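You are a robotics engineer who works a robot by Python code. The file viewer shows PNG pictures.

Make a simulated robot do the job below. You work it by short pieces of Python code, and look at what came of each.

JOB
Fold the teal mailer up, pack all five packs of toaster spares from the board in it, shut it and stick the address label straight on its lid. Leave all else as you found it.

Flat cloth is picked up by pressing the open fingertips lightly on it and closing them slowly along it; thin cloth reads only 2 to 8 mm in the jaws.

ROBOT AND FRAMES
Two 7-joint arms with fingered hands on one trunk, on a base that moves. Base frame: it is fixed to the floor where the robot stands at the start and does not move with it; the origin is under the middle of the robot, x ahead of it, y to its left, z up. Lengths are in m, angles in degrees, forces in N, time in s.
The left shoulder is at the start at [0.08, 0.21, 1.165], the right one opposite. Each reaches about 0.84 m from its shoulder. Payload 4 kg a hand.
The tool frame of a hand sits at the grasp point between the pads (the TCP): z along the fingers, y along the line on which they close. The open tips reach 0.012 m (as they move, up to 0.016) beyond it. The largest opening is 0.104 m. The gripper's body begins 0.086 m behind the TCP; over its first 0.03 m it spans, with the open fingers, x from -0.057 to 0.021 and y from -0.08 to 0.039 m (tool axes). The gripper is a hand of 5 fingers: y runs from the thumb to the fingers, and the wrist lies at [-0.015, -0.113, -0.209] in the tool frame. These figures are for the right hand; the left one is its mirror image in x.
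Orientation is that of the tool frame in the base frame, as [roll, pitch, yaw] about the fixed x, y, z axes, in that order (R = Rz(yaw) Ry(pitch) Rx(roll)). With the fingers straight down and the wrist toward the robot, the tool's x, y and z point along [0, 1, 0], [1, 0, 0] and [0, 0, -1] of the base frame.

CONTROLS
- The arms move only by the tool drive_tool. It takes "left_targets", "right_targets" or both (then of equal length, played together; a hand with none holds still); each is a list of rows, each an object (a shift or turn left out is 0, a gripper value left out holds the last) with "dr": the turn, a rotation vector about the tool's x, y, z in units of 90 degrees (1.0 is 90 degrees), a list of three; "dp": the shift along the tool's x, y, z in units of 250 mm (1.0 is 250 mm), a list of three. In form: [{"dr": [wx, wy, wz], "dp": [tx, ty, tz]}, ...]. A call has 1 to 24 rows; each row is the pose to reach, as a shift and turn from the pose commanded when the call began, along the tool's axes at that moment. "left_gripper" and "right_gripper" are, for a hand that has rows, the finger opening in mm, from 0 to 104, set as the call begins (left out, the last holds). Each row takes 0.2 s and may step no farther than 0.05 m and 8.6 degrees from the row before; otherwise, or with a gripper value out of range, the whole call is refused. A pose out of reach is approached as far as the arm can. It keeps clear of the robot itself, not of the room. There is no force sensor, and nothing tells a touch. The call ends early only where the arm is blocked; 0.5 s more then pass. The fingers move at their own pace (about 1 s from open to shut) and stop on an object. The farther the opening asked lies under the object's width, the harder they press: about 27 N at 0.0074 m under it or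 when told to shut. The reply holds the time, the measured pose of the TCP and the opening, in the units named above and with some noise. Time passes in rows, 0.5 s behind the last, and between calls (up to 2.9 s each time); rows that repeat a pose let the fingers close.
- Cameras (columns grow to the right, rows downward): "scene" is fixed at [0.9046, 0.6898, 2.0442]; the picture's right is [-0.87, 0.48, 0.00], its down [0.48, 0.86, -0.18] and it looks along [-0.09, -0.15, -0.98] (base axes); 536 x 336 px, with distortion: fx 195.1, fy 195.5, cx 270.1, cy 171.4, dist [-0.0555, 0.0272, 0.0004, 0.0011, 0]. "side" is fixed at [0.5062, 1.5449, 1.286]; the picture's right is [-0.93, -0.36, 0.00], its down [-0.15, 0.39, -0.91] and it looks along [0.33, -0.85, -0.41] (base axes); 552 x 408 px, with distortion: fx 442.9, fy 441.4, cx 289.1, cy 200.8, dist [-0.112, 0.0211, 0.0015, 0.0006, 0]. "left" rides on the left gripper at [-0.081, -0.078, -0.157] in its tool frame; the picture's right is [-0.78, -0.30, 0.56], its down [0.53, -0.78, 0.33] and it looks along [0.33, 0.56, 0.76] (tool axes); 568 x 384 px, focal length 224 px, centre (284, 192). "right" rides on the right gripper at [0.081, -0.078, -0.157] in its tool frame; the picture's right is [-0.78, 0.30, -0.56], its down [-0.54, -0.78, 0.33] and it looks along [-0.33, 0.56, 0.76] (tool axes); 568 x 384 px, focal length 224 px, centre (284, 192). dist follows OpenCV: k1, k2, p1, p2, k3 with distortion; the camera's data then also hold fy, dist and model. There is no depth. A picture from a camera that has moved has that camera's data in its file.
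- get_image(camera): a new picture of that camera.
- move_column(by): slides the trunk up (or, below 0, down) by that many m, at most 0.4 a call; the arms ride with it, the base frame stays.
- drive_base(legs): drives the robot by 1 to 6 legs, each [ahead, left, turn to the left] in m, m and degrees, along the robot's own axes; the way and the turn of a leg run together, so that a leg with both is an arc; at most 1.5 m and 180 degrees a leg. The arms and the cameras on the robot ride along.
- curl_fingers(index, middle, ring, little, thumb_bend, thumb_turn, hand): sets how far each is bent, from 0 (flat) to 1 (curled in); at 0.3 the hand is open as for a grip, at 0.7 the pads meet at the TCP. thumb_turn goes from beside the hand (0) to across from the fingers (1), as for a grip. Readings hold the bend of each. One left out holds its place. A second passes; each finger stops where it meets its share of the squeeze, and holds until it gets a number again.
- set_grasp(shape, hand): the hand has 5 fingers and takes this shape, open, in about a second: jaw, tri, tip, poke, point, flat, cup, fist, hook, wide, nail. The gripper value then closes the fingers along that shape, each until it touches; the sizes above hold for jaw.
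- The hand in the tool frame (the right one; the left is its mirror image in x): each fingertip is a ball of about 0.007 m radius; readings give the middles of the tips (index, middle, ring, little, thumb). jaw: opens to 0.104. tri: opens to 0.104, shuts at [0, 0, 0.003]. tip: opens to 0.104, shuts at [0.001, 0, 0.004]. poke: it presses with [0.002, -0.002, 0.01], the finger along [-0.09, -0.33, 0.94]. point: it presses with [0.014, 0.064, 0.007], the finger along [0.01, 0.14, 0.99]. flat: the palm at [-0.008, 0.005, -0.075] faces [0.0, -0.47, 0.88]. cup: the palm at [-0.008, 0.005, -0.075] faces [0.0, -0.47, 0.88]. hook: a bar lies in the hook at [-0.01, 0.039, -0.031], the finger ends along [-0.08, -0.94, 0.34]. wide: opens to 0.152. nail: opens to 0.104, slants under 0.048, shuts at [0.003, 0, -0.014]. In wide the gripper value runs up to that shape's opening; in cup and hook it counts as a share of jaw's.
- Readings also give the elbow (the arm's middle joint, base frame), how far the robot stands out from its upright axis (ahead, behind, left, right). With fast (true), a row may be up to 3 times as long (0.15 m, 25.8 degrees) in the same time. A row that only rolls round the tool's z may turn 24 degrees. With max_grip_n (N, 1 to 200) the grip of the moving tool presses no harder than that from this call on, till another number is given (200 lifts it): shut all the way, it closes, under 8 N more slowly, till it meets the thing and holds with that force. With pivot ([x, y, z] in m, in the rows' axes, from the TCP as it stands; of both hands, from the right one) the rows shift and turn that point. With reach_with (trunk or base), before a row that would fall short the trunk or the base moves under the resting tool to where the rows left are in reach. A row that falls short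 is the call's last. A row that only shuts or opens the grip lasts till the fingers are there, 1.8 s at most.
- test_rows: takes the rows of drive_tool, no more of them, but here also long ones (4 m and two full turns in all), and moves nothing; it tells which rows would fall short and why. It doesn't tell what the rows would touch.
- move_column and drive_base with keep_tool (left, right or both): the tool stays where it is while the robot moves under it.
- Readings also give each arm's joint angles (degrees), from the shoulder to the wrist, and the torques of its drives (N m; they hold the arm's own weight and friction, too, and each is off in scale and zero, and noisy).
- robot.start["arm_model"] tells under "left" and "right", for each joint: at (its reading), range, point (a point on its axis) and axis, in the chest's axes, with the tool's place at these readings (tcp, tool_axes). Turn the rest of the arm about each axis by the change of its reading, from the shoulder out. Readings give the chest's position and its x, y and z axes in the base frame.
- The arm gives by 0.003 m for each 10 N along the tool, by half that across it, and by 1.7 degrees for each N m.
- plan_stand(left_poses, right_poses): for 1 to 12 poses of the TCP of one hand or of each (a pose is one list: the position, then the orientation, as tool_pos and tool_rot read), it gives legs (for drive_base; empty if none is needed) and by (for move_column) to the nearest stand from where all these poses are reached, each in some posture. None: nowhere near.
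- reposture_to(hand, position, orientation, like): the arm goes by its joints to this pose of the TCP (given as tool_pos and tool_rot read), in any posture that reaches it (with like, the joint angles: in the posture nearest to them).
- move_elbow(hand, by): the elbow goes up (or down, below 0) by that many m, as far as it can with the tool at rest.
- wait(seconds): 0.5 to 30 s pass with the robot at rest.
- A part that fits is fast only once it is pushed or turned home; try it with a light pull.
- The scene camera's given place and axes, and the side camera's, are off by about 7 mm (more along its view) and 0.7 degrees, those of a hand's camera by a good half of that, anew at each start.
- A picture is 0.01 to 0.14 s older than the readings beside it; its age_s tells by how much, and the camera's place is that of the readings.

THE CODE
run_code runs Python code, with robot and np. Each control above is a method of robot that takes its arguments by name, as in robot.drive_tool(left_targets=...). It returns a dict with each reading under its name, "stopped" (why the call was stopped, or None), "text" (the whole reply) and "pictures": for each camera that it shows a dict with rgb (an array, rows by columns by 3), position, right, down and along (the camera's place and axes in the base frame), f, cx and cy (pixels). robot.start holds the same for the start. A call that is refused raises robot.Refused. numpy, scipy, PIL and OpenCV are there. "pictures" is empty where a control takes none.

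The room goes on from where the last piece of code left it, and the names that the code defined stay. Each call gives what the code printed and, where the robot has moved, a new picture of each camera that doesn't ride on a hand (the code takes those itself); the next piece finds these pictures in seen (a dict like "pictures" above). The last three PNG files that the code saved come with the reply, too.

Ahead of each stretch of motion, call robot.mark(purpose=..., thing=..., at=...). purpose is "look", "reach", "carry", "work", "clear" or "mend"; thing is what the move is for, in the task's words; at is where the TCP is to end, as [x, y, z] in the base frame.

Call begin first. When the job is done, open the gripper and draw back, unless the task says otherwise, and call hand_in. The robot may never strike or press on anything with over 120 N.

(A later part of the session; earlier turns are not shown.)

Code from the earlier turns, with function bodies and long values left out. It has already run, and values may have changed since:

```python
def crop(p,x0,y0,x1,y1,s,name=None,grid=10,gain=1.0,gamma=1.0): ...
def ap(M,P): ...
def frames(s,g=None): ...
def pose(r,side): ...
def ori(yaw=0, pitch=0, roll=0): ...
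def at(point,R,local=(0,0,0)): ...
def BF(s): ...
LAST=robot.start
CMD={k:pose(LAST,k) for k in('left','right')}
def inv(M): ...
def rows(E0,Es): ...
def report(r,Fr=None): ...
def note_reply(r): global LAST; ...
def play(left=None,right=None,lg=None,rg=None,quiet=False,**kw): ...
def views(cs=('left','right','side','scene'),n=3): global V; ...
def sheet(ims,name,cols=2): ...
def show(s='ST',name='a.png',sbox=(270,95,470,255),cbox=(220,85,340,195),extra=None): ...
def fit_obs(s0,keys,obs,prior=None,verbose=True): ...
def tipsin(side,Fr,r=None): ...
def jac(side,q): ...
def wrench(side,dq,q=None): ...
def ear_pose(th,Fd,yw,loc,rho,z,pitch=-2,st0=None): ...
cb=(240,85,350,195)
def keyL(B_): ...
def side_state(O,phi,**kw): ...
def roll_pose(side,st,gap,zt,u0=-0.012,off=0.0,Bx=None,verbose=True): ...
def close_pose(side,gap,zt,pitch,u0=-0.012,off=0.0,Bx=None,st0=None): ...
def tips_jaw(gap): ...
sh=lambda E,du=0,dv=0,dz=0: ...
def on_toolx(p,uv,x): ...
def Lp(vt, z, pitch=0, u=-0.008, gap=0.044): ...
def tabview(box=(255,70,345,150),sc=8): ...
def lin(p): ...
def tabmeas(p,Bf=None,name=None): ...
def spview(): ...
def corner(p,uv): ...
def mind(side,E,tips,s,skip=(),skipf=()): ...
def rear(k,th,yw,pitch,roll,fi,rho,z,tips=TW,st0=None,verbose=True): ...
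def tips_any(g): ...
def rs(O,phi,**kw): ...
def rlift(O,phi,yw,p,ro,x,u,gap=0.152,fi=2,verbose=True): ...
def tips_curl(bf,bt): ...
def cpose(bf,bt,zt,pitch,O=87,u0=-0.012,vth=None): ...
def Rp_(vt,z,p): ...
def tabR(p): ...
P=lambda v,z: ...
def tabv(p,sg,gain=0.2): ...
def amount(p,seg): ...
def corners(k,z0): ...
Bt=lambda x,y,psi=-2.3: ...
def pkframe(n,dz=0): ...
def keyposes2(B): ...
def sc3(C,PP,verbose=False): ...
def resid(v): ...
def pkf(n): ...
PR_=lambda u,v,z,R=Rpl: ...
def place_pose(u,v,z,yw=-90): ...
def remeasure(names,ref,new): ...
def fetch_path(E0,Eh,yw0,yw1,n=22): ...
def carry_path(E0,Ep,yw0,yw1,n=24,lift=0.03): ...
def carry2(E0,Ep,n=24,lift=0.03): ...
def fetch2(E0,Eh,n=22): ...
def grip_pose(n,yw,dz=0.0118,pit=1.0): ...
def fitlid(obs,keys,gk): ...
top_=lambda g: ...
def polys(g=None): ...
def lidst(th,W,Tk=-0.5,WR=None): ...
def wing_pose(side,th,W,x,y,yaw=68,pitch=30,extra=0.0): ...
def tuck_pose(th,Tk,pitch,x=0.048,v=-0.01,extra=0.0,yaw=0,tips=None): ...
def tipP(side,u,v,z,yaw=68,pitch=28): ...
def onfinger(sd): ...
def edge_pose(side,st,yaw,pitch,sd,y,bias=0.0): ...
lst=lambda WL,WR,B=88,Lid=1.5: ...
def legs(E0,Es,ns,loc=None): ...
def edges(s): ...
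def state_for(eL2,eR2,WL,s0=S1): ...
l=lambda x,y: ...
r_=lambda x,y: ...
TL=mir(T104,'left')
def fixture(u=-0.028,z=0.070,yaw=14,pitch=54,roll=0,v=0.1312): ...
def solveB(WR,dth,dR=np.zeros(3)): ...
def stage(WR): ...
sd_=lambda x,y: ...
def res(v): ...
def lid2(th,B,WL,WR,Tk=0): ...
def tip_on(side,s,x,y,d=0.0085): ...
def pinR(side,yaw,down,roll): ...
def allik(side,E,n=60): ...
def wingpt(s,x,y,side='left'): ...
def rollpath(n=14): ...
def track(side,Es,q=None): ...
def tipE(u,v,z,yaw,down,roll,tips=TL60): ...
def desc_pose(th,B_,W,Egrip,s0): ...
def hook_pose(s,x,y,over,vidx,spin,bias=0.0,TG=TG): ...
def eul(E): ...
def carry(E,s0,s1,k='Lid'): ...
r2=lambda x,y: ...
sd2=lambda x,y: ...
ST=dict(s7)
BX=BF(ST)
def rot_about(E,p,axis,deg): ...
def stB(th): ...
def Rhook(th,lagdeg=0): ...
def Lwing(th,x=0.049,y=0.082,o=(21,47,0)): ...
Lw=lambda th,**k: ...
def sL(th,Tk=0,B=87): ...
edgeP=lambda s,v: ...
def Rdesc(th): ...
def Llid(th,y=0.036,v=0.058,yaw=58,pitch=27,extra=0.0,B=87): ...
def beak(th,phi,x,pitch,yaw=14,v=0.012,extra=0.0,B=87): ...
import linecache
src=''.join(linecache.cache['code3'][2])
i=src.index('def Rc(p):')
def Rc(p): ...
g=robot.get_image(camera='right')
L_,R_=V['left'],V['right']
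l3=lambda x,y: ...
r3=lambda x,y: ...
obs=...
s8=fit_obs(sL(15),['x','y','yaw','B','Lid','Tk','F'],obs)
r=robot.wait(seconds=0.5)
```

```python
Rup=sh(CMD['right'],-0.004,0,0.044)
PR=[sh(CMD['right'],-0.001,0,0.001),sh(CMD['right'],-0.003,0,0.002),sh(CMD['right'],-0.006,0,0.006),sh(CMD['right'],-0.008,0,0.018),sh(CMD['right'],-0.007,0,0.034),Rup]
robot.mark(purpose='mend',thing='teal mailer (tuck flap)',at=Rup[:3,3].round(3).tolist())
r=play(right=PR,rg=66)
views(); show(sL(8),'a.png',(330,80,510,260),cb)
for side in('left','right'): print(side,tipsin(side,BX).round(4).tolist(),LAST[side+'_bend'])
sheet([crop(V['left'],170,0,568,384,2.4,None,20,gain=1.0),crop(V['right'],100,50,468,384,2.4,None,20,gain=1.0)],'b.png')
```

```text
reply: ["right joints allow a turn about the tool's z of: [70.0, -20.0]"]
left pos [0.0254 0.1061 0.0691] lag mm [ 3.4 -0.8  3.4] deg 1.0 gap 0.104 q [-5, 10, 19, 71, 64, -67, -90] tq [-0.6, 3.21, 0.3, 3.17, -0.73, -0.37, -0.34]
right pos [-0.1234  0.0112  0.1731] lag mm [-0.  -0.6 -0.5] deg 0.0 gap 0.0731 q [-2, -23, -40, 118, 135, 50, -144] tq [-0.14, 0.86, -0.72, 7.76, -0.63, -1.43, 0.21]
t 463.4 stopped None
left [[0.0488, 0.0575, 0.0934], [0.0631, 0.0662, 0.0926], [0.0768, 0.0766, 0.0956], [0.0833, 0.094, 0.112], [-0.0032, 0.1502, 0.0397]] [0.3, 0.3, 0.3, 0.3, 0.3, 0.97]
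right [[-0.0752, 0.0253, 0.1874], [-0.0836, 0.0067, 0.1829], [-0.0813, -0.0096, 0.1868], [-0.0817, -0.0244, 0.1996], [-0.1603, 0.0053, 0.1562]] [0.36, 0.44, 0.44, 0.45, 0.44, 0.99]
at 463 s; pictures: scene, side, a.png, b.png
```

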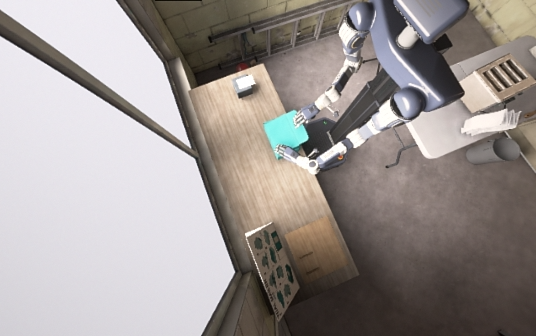

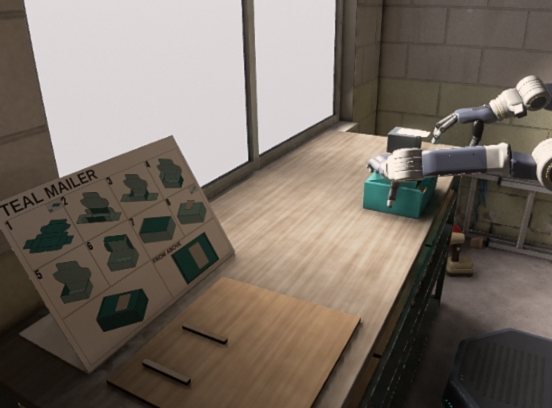

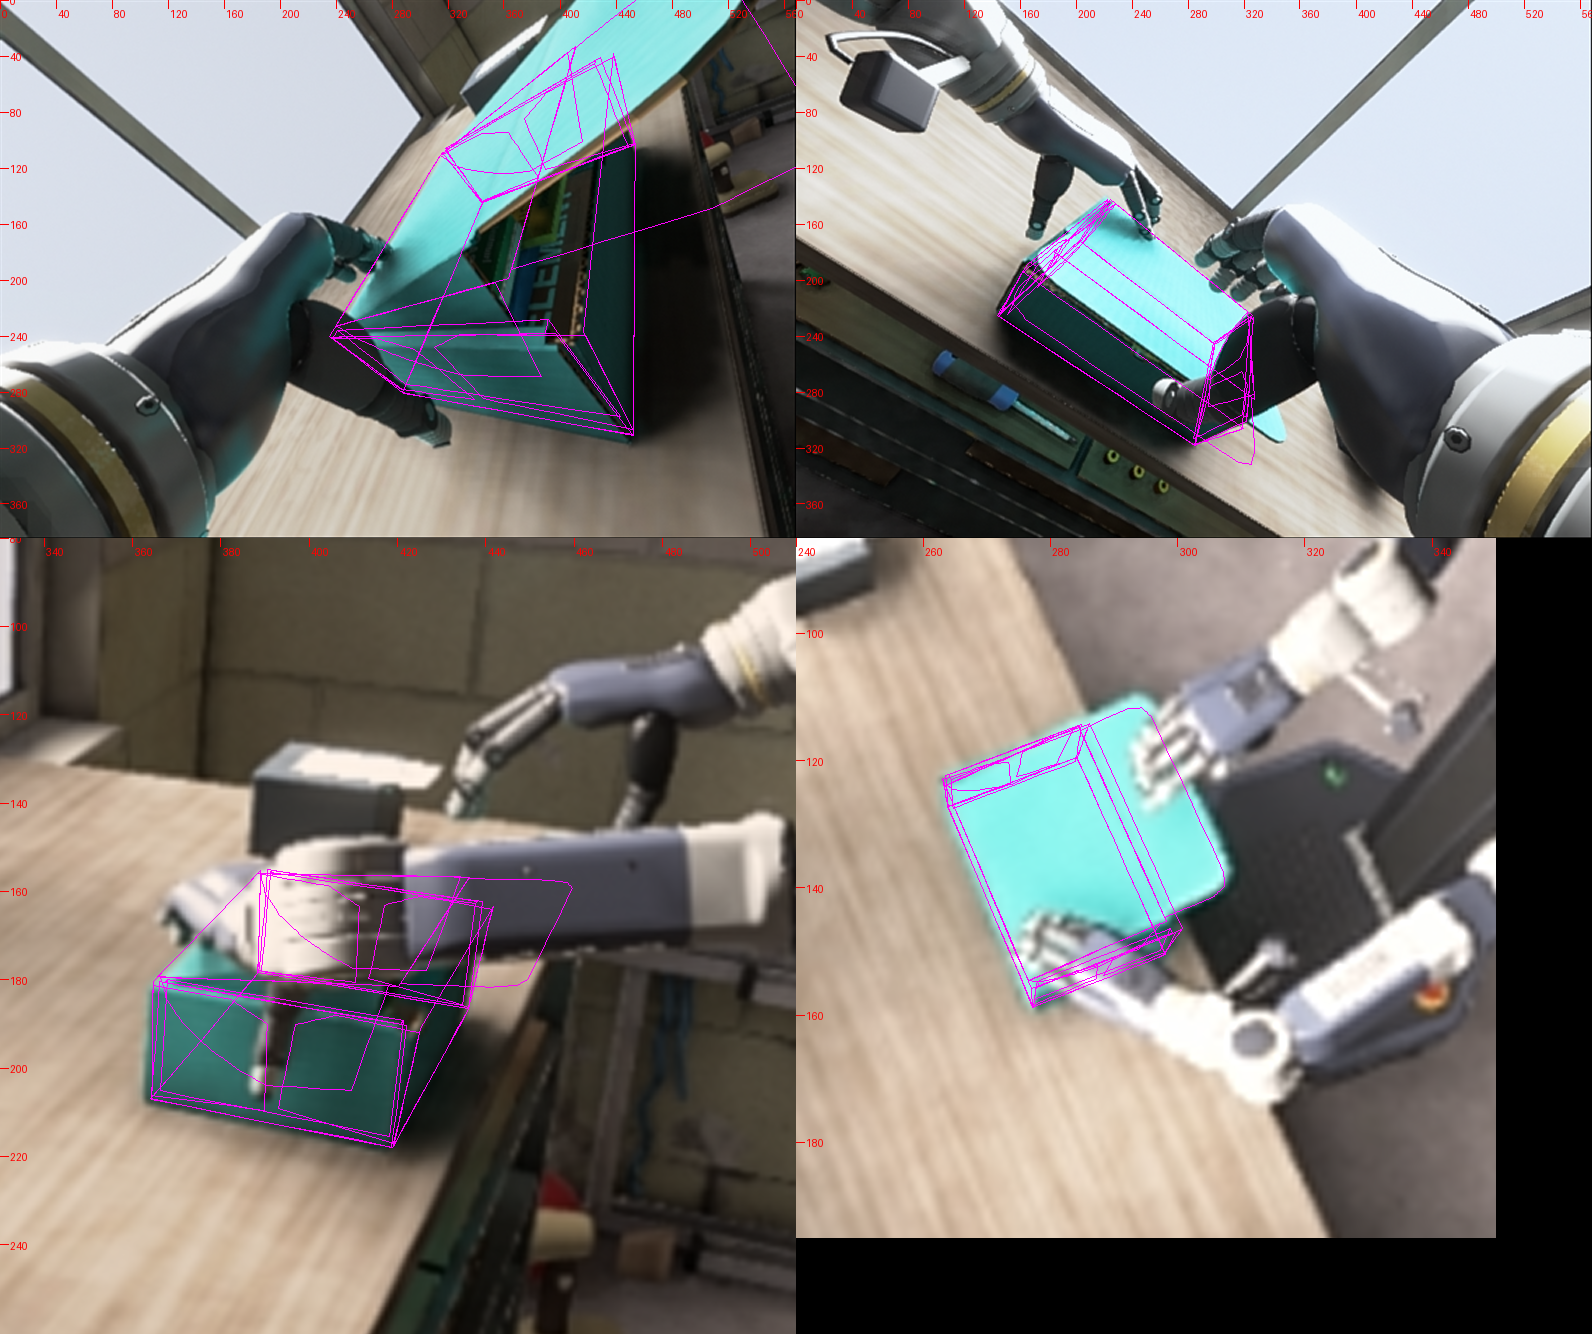

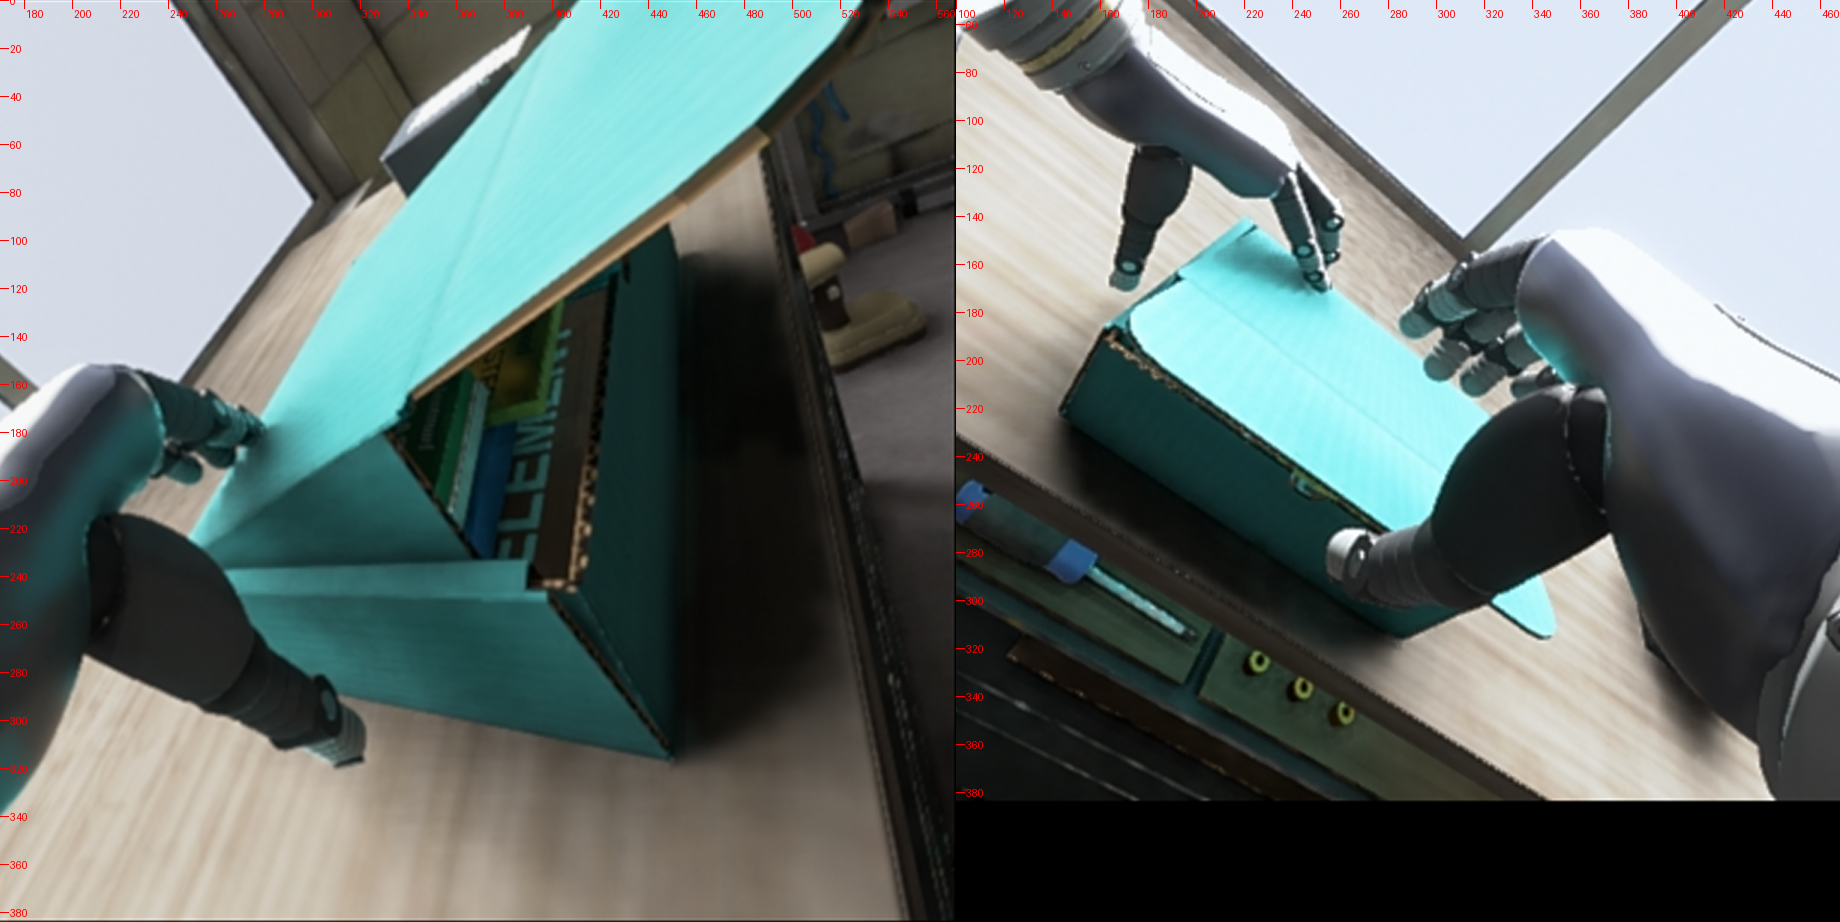

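```python
L_,R_,S_=V['left'],V['right'],V['side']
obs=[(L_,'Lid',(0.149,0.112),l3(405,408)),(L_,'WL',(0,-0.143),l3(386,431)),(L_,'Tk',((0.01,0.1076),(0.05,0.1076)),l3(560,293)),(L_,'Tk',(0.053,0.1076),l3(682,202)),(L_,'base',(-0.0765,0.123),l3(673,759)),(L_,'F',(0.079,-0.12),l3(574,590)),(L_,'Lid',((0,0.112),(0,-0.112)),l3(305,338)),(L_,'Lid',((0.149,0.112),(0.149,-0.112)),l3(490,165)),
(R_,'Tk',((0.071,0.08),(0.071,-0.08)),r3(1260,443)),(R_,'base',(-0.0765,0.12),r3(1061,411)),(R_,'base',(-0.0765,-0.12),r3(1402,637)),(R_,'F',(0.079,-0.12),r3(1103,331)),(R_,'Lid',((0,0.112),(0,-0.112)),r3(1380,335)),(R_,'Lid',(0.149,0.112),r3(1179,273)),(R_,'Tk',(0.066,-0.1026),r3(1550,635))]
s9=fit_obs(sL(17),['x','y','yaw','B','Lid','Tk','F'],obs,prior={'B':3}); print('theta',180-s9['B']-s9['Lid'])
print('shift',ap(inv(BX),BF(s9)[:3,3]).round(4),'L tips on lid',ap(inv(frames(s9)['Lid'])@BX,tipsin('left',BX)[:3]).round(4).tolist())
show(s9,'a.png',(330,80,510,260),cb)
```

```text
x 0.6269(0.0007) y 0.3285(0.0005) yaw -6.244(0.3) B 87.95(0.4) Lid 75.96(0.6) Tk -1.277(1) F 85.89(0.5) | res [-6.7  5.6 -6.5  0.9  1.1  1.1 -0.4 -0.2  0.  -0.1 -5.4  1.  -1.4  0.7
  0.4  3.2 -2.5  0.1  0.4  3.6  3.6 -0.9  1.  -1.2  0.3]
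theta 16.085370066836703
shift [[0.0017 0.0026 0.    ]] L tips on lid [[0.0345, 0.0547, -0.0044], [0.0205, 0.0633, -0.0076], [0.0082, 0.0736, -0.0142]]
at 463 s; pictures: a.png
```

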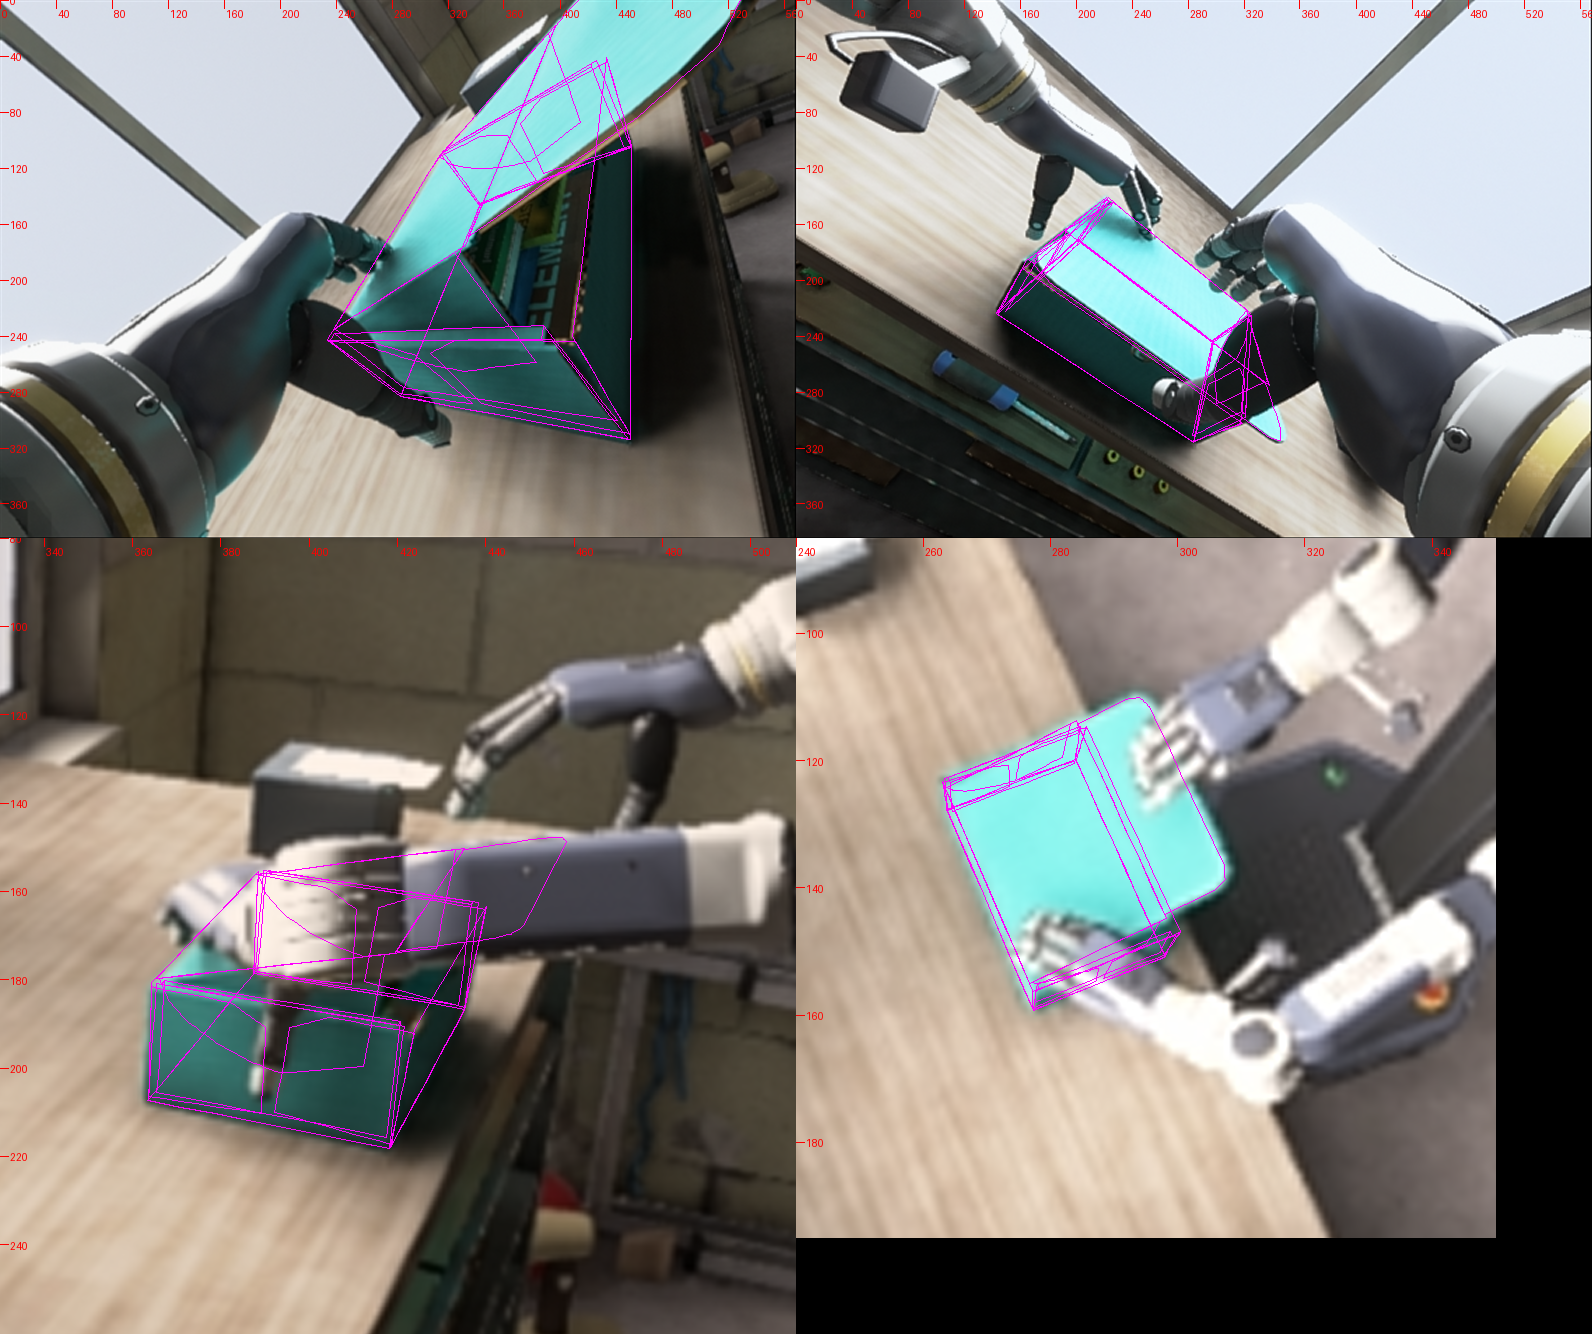

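```python
BXold=BX.copy(); EL16=CMD['left'].copy()
ST=dict(ST,x=s9['x'],y=s9['y'],yaw=s9['yaw'],B=88,F=86); BX=BF(ST); RB=BX[:3,:3]
def sL(th,Tk=0,B=88): return lid2(th,B,90.5,90.5,Tk)
def Lhold(th,press=0.002,du=0.0):
    c=lambda t:np.array([-0.034*np.cos(np.radians(t))+0.0085*np.sin(np.radians(t)),0.034*np.sin(np.radians(t))+0.0085*np.cos(np.radians(t))])
    d=c(th)-c(16); return sh(EL16,d[0]+(0.0034-press)+du,0,d[1]+(0.0034-press))
KF=[(15,-15,0.053,20),(8,-8,0.053,20),(2,4,0.054,21),(3,24,0.053,25),(6.5,44,0.051,31)]
KR=[beak(th,phi,x,p,yaw=9,B=88,extra=-0.0015*(phi>0))[0] for th,phi,x,p in KF]; KL=[Lhold(th,0.0025) for th,phi,x,p in KF]
for E,k in zip(KR,KF): print(k,ap(inv(BX),E[:3,3])[0].round(3))
r=play(right=[CMD['right']],rg=0,quiet=True); print(LAST['right_bend'],LAST['right_finger_gap'])
```

```text
(15, -15, 0.053, 20) [-0.113  0.012  0.148]
(8, -8, 0.053, 20) [-0.12   0.012  0.123]
(2, 4, 0.054, 21) [-0.125  0.012  0.094]
(3, 24, 0.053, 25) [-0.123  0.012  0.076]
(6.5, 44, 0.051, 31) [-0.114  0.012  0.071]
reply: ["right joints allow a turn about the tool's z of: [70.0, -20.0]"]
[0.7, 0.71, 0.71, 0.71, 0.7, 1.0] 0.0002
at 467 s; pictures: scene, side
```

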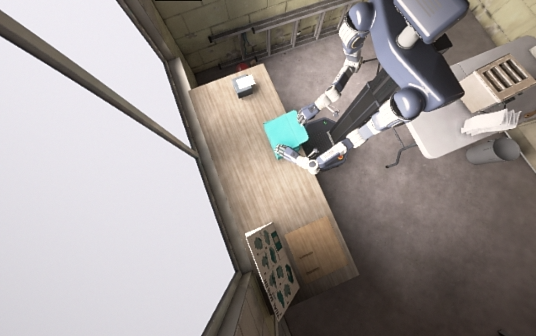

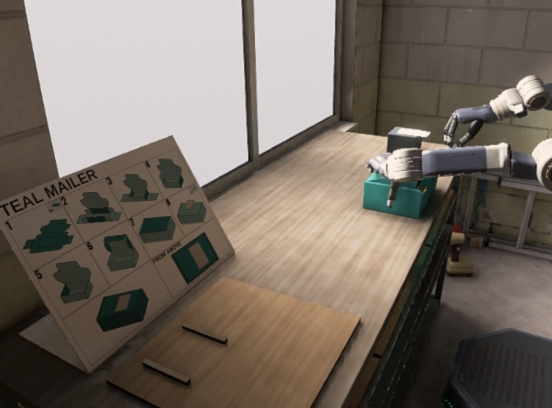

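```python
ns=[2,2,3,3,2]
PR=legs(CMD['right'],KR,ns); PL=legs(CMD['left'],[CMD['left']]+KL[1:],ns)
robot.mark(purpose='work',thing='teal mailer (tuck flap)',at=KR[-1][:3,3].round(3).tolist())
r=play(left=PL,right=PR)
views(); show(sL(6.5,50.5),'a.png',(330,80,510,260),cb)
for side in('left','right'): print(side,tipsin(side,BX).round(4).tolist(),LAST[side+'_bend'])
sheet([crop(V['left'],170,0,568,384,2.4,None,20,gain=1.2),crop(V['right'],100,50,468,384,2.4,None,20,gain=1.2)],'b.png')
```

```text
reply: ["left joints allow a turn about the tool's z of: [120.0, -40.0]", "right joints allow a turn about the tool's z of: [60.0, -10.0]"]
left pos [0.0195 0.1032 0.0628] lag mm [ 0.3 -1.   1.4] deg 0.5 gap 0.1034 q [-5, 9, 19, 70, 64, -66, -91] tq [-0.29, 4.9, 0.22, 4.56, 0.2, -0.28, -0.23]
right pos [-0.1166  0.0107  0.0783] lag mm [-2.1 -1.1  6.9] deg 0.7 gap 0.0002 q [4, -28, -35, 94, 83, 21, -92] tq [-0.68, -1.14, -0.92, 2.22, 0.02, -0.68, 0.18]
t 469.6 stopped None
left [[0.0417, 0.0556, 0.0861], [0.0571, 0.0629, 0.0858], [0.0708, 0.0732, 0.0888], [0.0775, 0.0904, 0.1054], [-0.0091, 0.1477, 0.0339]] [0.31, 0.3, 0.3, 0.3, 0.3, 0.97]
right [[-0.1105, 0.0201, 0.0777], [-0.1138, -0.0003, 0.0764], [-0.1087, -0.0151, 0.0801], [-0.1115, -0.0309, 0.0928], [-0.1129, 0.0103, 0.0798]] [0.7, 0.72, 0.71, 0.71, 0.7, 1.0]
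at 470 s; pictures: scene, side, a.png, b.png
```

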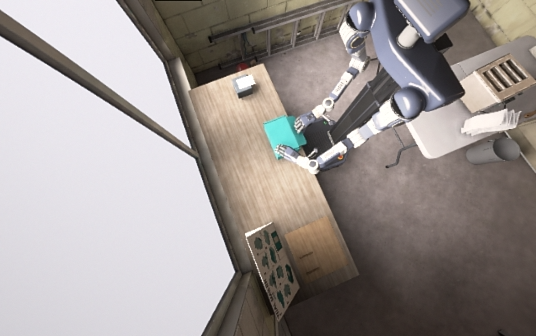

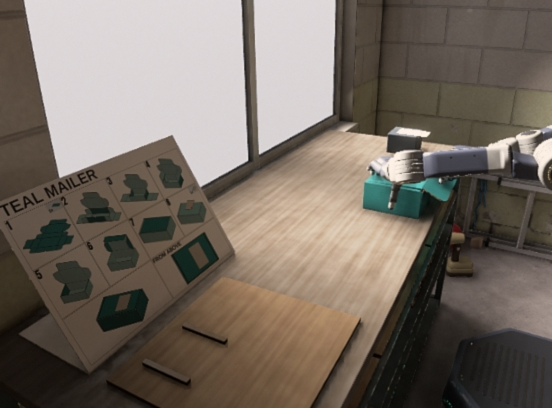

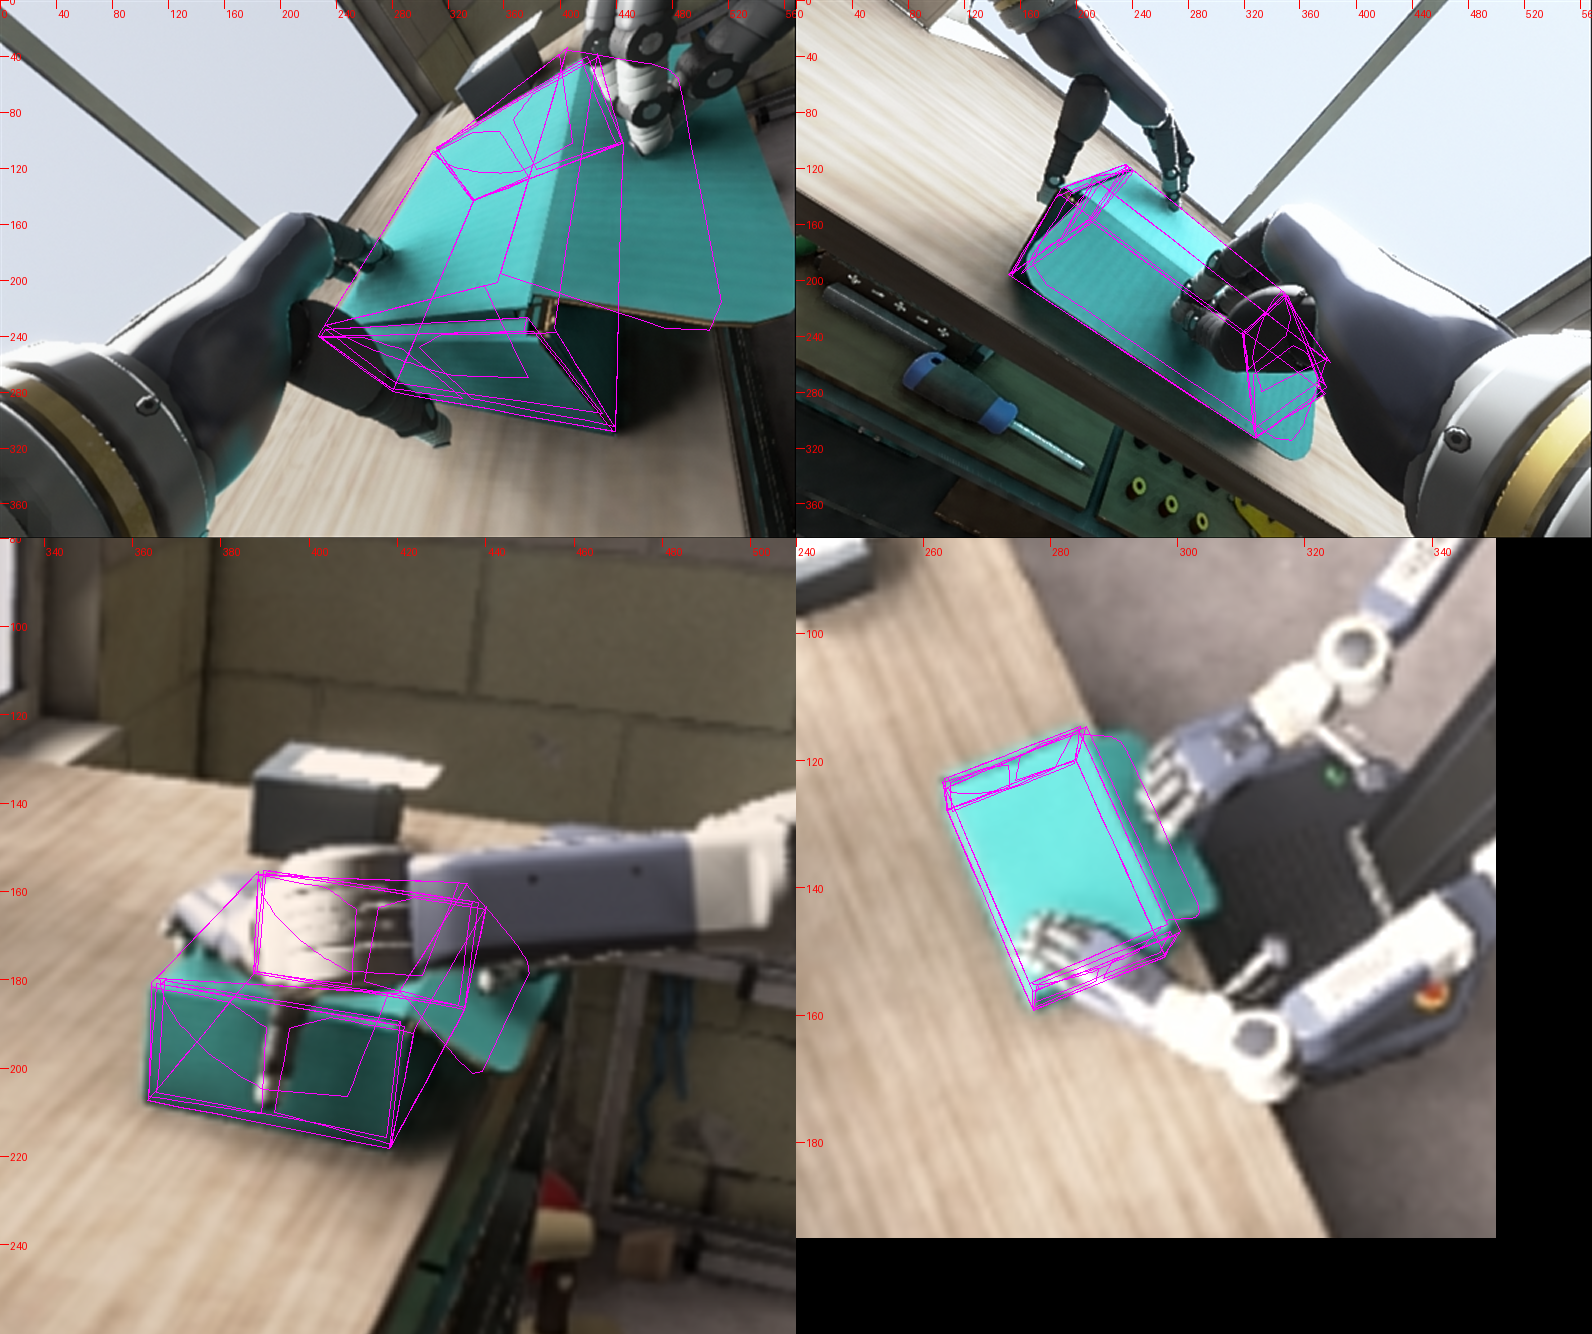

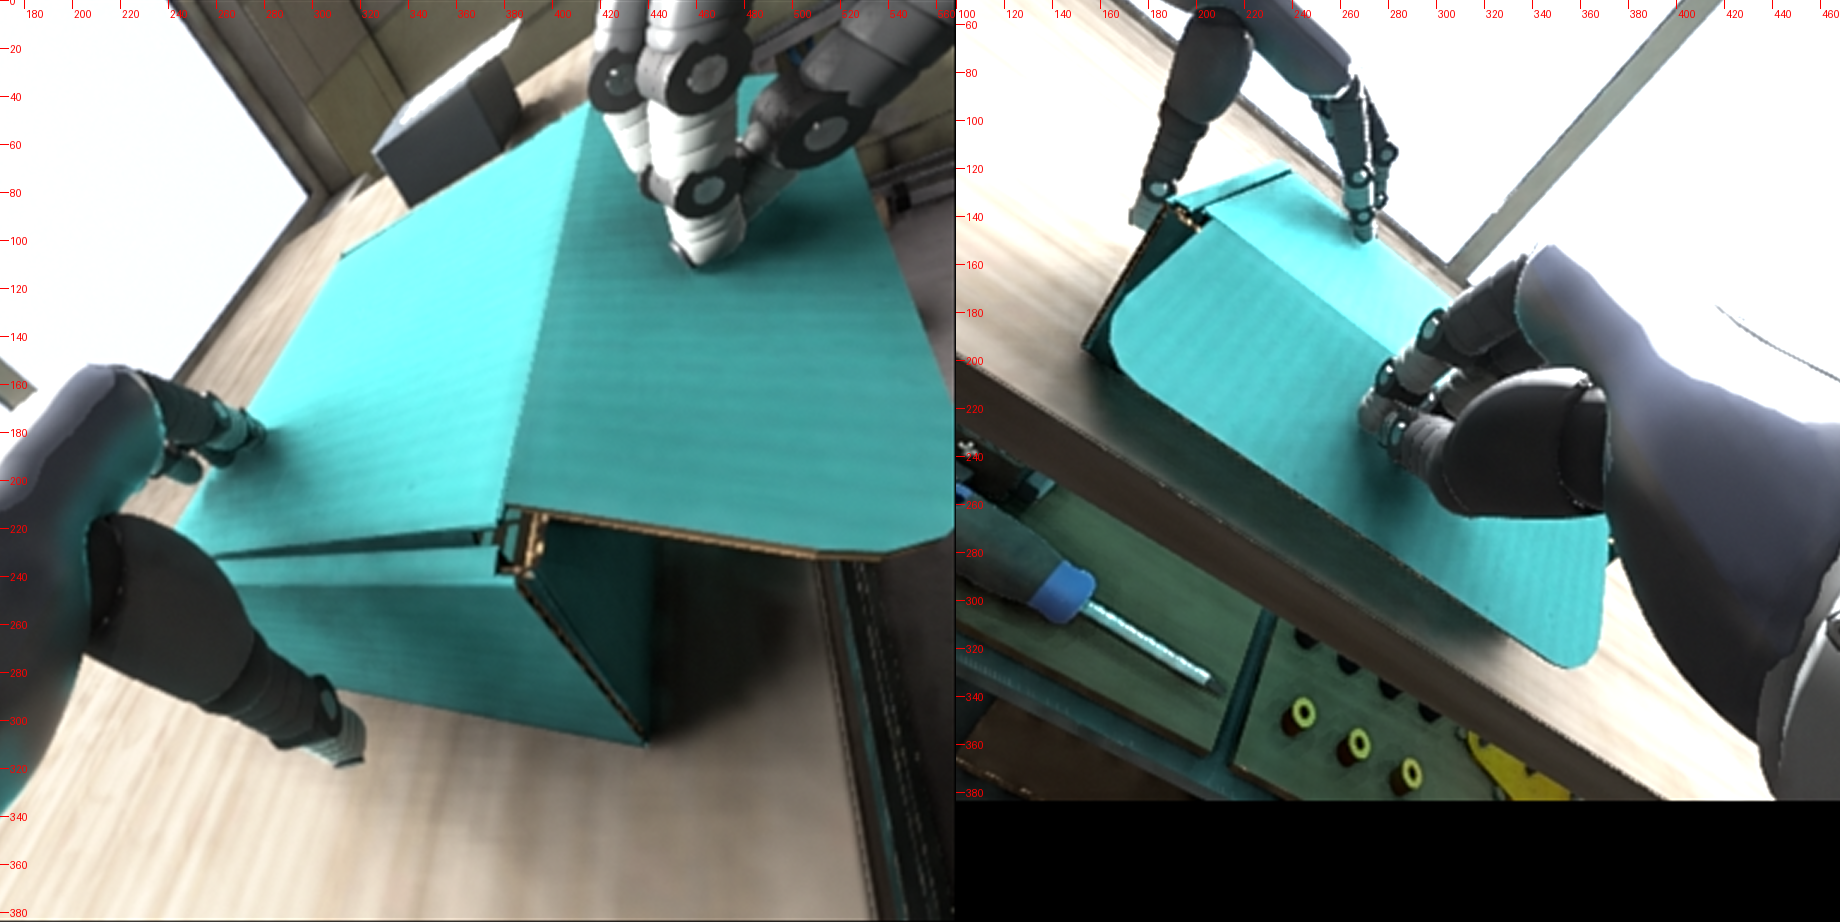

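```python
L_,R_,S_=V['left'],V['right'],V['side']
obs=[(L_,'Tk',(0,0.1076),l3(507,508)),(L_,'Tk',(0.053,0.1076),l3(820,555)),(L_,'Tk',(0.066,0.1026),l3(915,548)),(L_,'Tk',((0.071,0.08),(0.071,-0.08)),l3(905,280)),(L_,'base',(-0.0765,0.123),l3(648,744)),(L_,'F',(0.079,-0.12),l3(527,574)),(L_,'Lid',((0,0.112),(0,-0.112)),l3(295,338)),(L_,'Lid',((0.149,0.112),(0.149,-0.112)),l3(550,280)),
(R_,'Tk',((0.071,0.08),(0.071,-0.08)),r3(1340,521)),(R_,'base',(-0.0765,0.12),r3(1085,347)),(R_,'F',(0.079,-0.12),r3(1168,205)),(R_,'Lid',(0,0.112),r3(1290,173)),(R_,'Tk',(0,0.1076),r3(1212,217)),(R_,'Tk',(0.066,-0.1026),r3(1588,660)),(R_,'Tk',(0.066,0.1026),r3(1112,340))]
s10=fit_obs(sL(2,26),['x','y','yaw','B','Lid','Tk','F'],obs,prior={'B':3}); print('theta',180-s10['B']-s10['Lid'])
print('shift',ap(inv(BX),BF(s10)[:3,3]).round(4),'R tips on Tk',ap(inv(frames(s10)['Tk'])@BX,tipsin('right',BX)).round(4).tolist())
print('L tips on lid',ap(inv(frames(s10)['Lid'])@BX,tipsin('left',BX)[:3]).round(4).tolist()); print(LAST['right_fingertips'])
show(s10,'a.png',(330,80,510,260),cb)
```

```text
x 0.6272(0.0009) y 0.3288(0.0005) yaw -6.059(0.3) B 88.69(0.5) Lid 89.94(0.7) Tk 26.44(1) F 88.03(0.5) | res [-7.8 -0.4  0.   0.8  3.6 -0.2  5.4 -0.4  0.8  0.  -4.3  3.   2.9  1.8
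 -0.3  2.6  0.8  1.6  1.6 -0.4  0.2  0.6 -2.2  0.5 -3.4 -0.2]
theta 1.3690693692984155
shift [[0.0003 0.0004 0.    ]] R tips on Tk [[0.0387, 0.0201, -0.0119], [0.0422, -0.0003, -0.0122], [0.0361, -0.0151, -0.0134], [0.0333, -0.0309, -0.0261], [0.04, 0.0103, -0.0149]]
L tips on lid [[0.0369, 0.0551, -0.0055], [0.0214, 0.0623, -0.0056], [0.0078, 0.0726, -0.0089]]
[[0.0084, 0.006, 0.0044], [-0.0113, -0.0001, 0.0022], [-0.0267, 0.0042, 0.0005], [-0.0419, 0.0064, -0.013], [-0.0009, 0.0038, 0.0006]]
at 470 s; pictures: a.png
```

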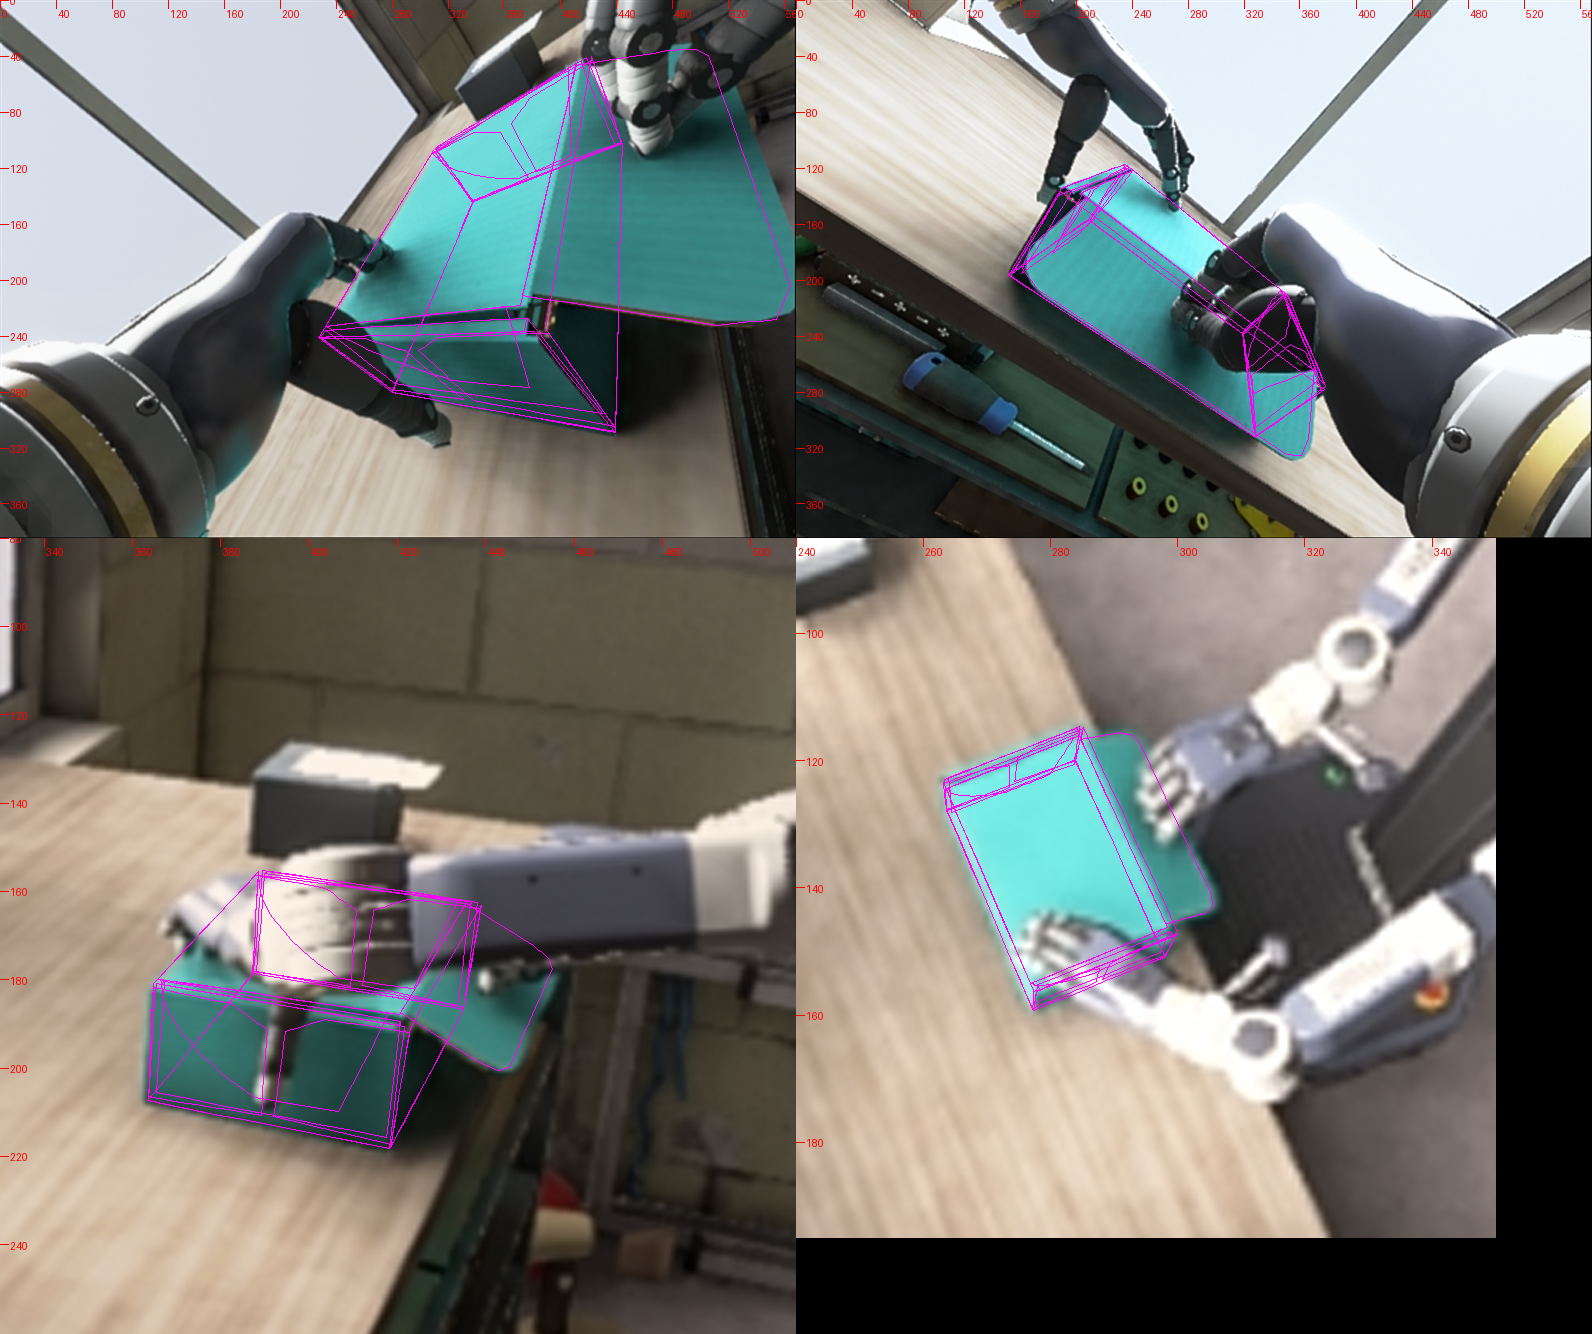

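```python
ST=dict(ST,x=s10['x'],y=s10['y'],yaw=s10['yaw'],B=88.7,F=88); BXp=BX.copy(); BX=BF(ST); RB=BX[:3,:3]
def sL(th,Tk=0,B=88.7): return lid2(th,B,90.5,90.5,Tk)
Em=pose(LAST,'right'); cl_=np.array([-0.002,0.003,0.0035])
c0=ap(inv(frames(sL(1.4,26.4))['Tk'])@Em,cl_)[0]; print('contact centre on tuck',c0.round(4))
def Rpush(th,phi,p,N=12,t=0,dx=0,dn=0):
    rel=np.radians((phi-25)-(p-31)); M=frames(sL(th,th+phi))['Tk']
    P_=ap(M,(c0[0]-0.008*rel+dx,c0[1],c0[2]+dn))[0]; f=np.radians(phi)
    Fu,Fz=-N*np.sin(f)-t*np.cos(f),N*np.cos(f)-t*np.sin(f)
    return sh(at(P_,RB@ori(9,p),cl_),-0.00042*Fu,0.001,-0.00060*Fz)
print('check',ap(inv(BX),Rpush(1.4,25,31)[:3,3]).round(4),ap(inv(BX),CMD['right'][:3,3]).round(4))
KF=[(3,38,34,12,0),(6,48,37,12,1.5),(11,55,39,12,2.5),(17,60,40,12,3)]
KR=[Rpush(*k) for k in KF]; KL=[Lhold(k[0],pr,du) for k,pr,du in zip(KF,(0.003,0.0035,0.0037,0.0037),(-0.0015,-0.003,-0.0042,-0.005))]
for E,EL,k in zip(KR,KL,KF): print(k,ap(inv(BX),E[:3,3])[0].round(4),ap(inv(BX)@EL,TL[0])[0].round(4))
ns=[2,2,2,2]; PR=legs(CMD['right'],KR,ns,cl_); PL=legs(CMD['left'],KL,ns)
res_=robot.test_rows(right_targets=rows(CMD['right'],PR+[Rpush(24,63,40),Rpush(30,67,40),Rpush(30,72,40),Rpush(22,78,40)]))['text']; print(res_[:60]); assert 'every row' in res_
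robot.mark(purpose='work',thing='teal mailer (tuck flap)',at=KR[-1][:3,3].round(3).tolist())
r=play(left=PL,right=PR)
views(); show(sL(17,77),'a.png',(330,80,510,260),cb)
for side in('left','right'): print(side,tipsin(side,BX).round(4).tolist(),LAST[side+'_bend'])
sheet([crop(V['left'],170,0,568,384,2.4,None,20,gain=1.2),crop(V['right'],100,50,468,384,2.4,None,20,gain=1.2)],'b.png')
```

```text
contact centre on tuck [ 0.0403  0.0094 -0.0117]
check [[-0.1147  0.0117  0.0718]] [[-0.1147  0.0118  0.0714]]
(3, 38, 34, 12, 0) [-0.11    0.0117  0.0683] [0.0397 0.0547 0.0829]
(6, 48, 37, 12, 1.5) [-0.1046  0.0116  0.0717] [0.0383 0.0547 0.0842]
(11, 55, 39, 12, 2.5) [-0.099   0.0116  0.0822] [0.038  0.0547 0.0868]
(17, 60, 40, 12, 3) [-0.0925  0.0116  0.096 ] [0.0389 0.0547 0.0901]
every row is in reach
right fingertips at the last pose, as 
reply: ["left joints allow a turn about the tool's z of: [120.0, -40.0]", "right joints allow a turn about the tool's z of: [90.0, -220.0]"]
left pos [0.0161 0.105  0.0646] lag mm [ 0.2  1.2 -1.3] deg 0.4 gap 0.1015 q [-5, 8, 19, 72, 63, -66, -90] tq [-0.7, 5.85, 0.41, 5.35, 0.7, -0.24, -0.11]
right pos [-0.0931  0.011   0.0974] lag mm [-0.6 -0.6  1.4] deg 0.2 gap 0.0002 q [-7, -24, -30, 91, 68, 26, -73] tq [-0.52, 1.17, -0.61, 7.85, -0.7, 0.65, 0.25]
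t 471.7 stopped None
left [[0.0369, 0.0573, 0.0868], [0.0537, 0.065, 0.0873], [0.0673, 0.0743, 0.0902], [0.0742, 0.0914, 0.1068], [-0.0123, 0.1498, 0.0361]] [0.32, 0.31, 0.3, 0.3, 0.3, 0.97]
right [[-0.0862, 0.0186, 0.0986], [-0.089, 0.0001, 0.0971], [-0.0854, -0.0148, 0.0997], [-0.0898, -0.0309, 0.1114], [-0.0887, 0.0105, 0.102]] [0.68, 0.72, 0.71, 0.71, 0.7, 1.0]
at 472 s; pictures: scene, side, a.png, b.png
```

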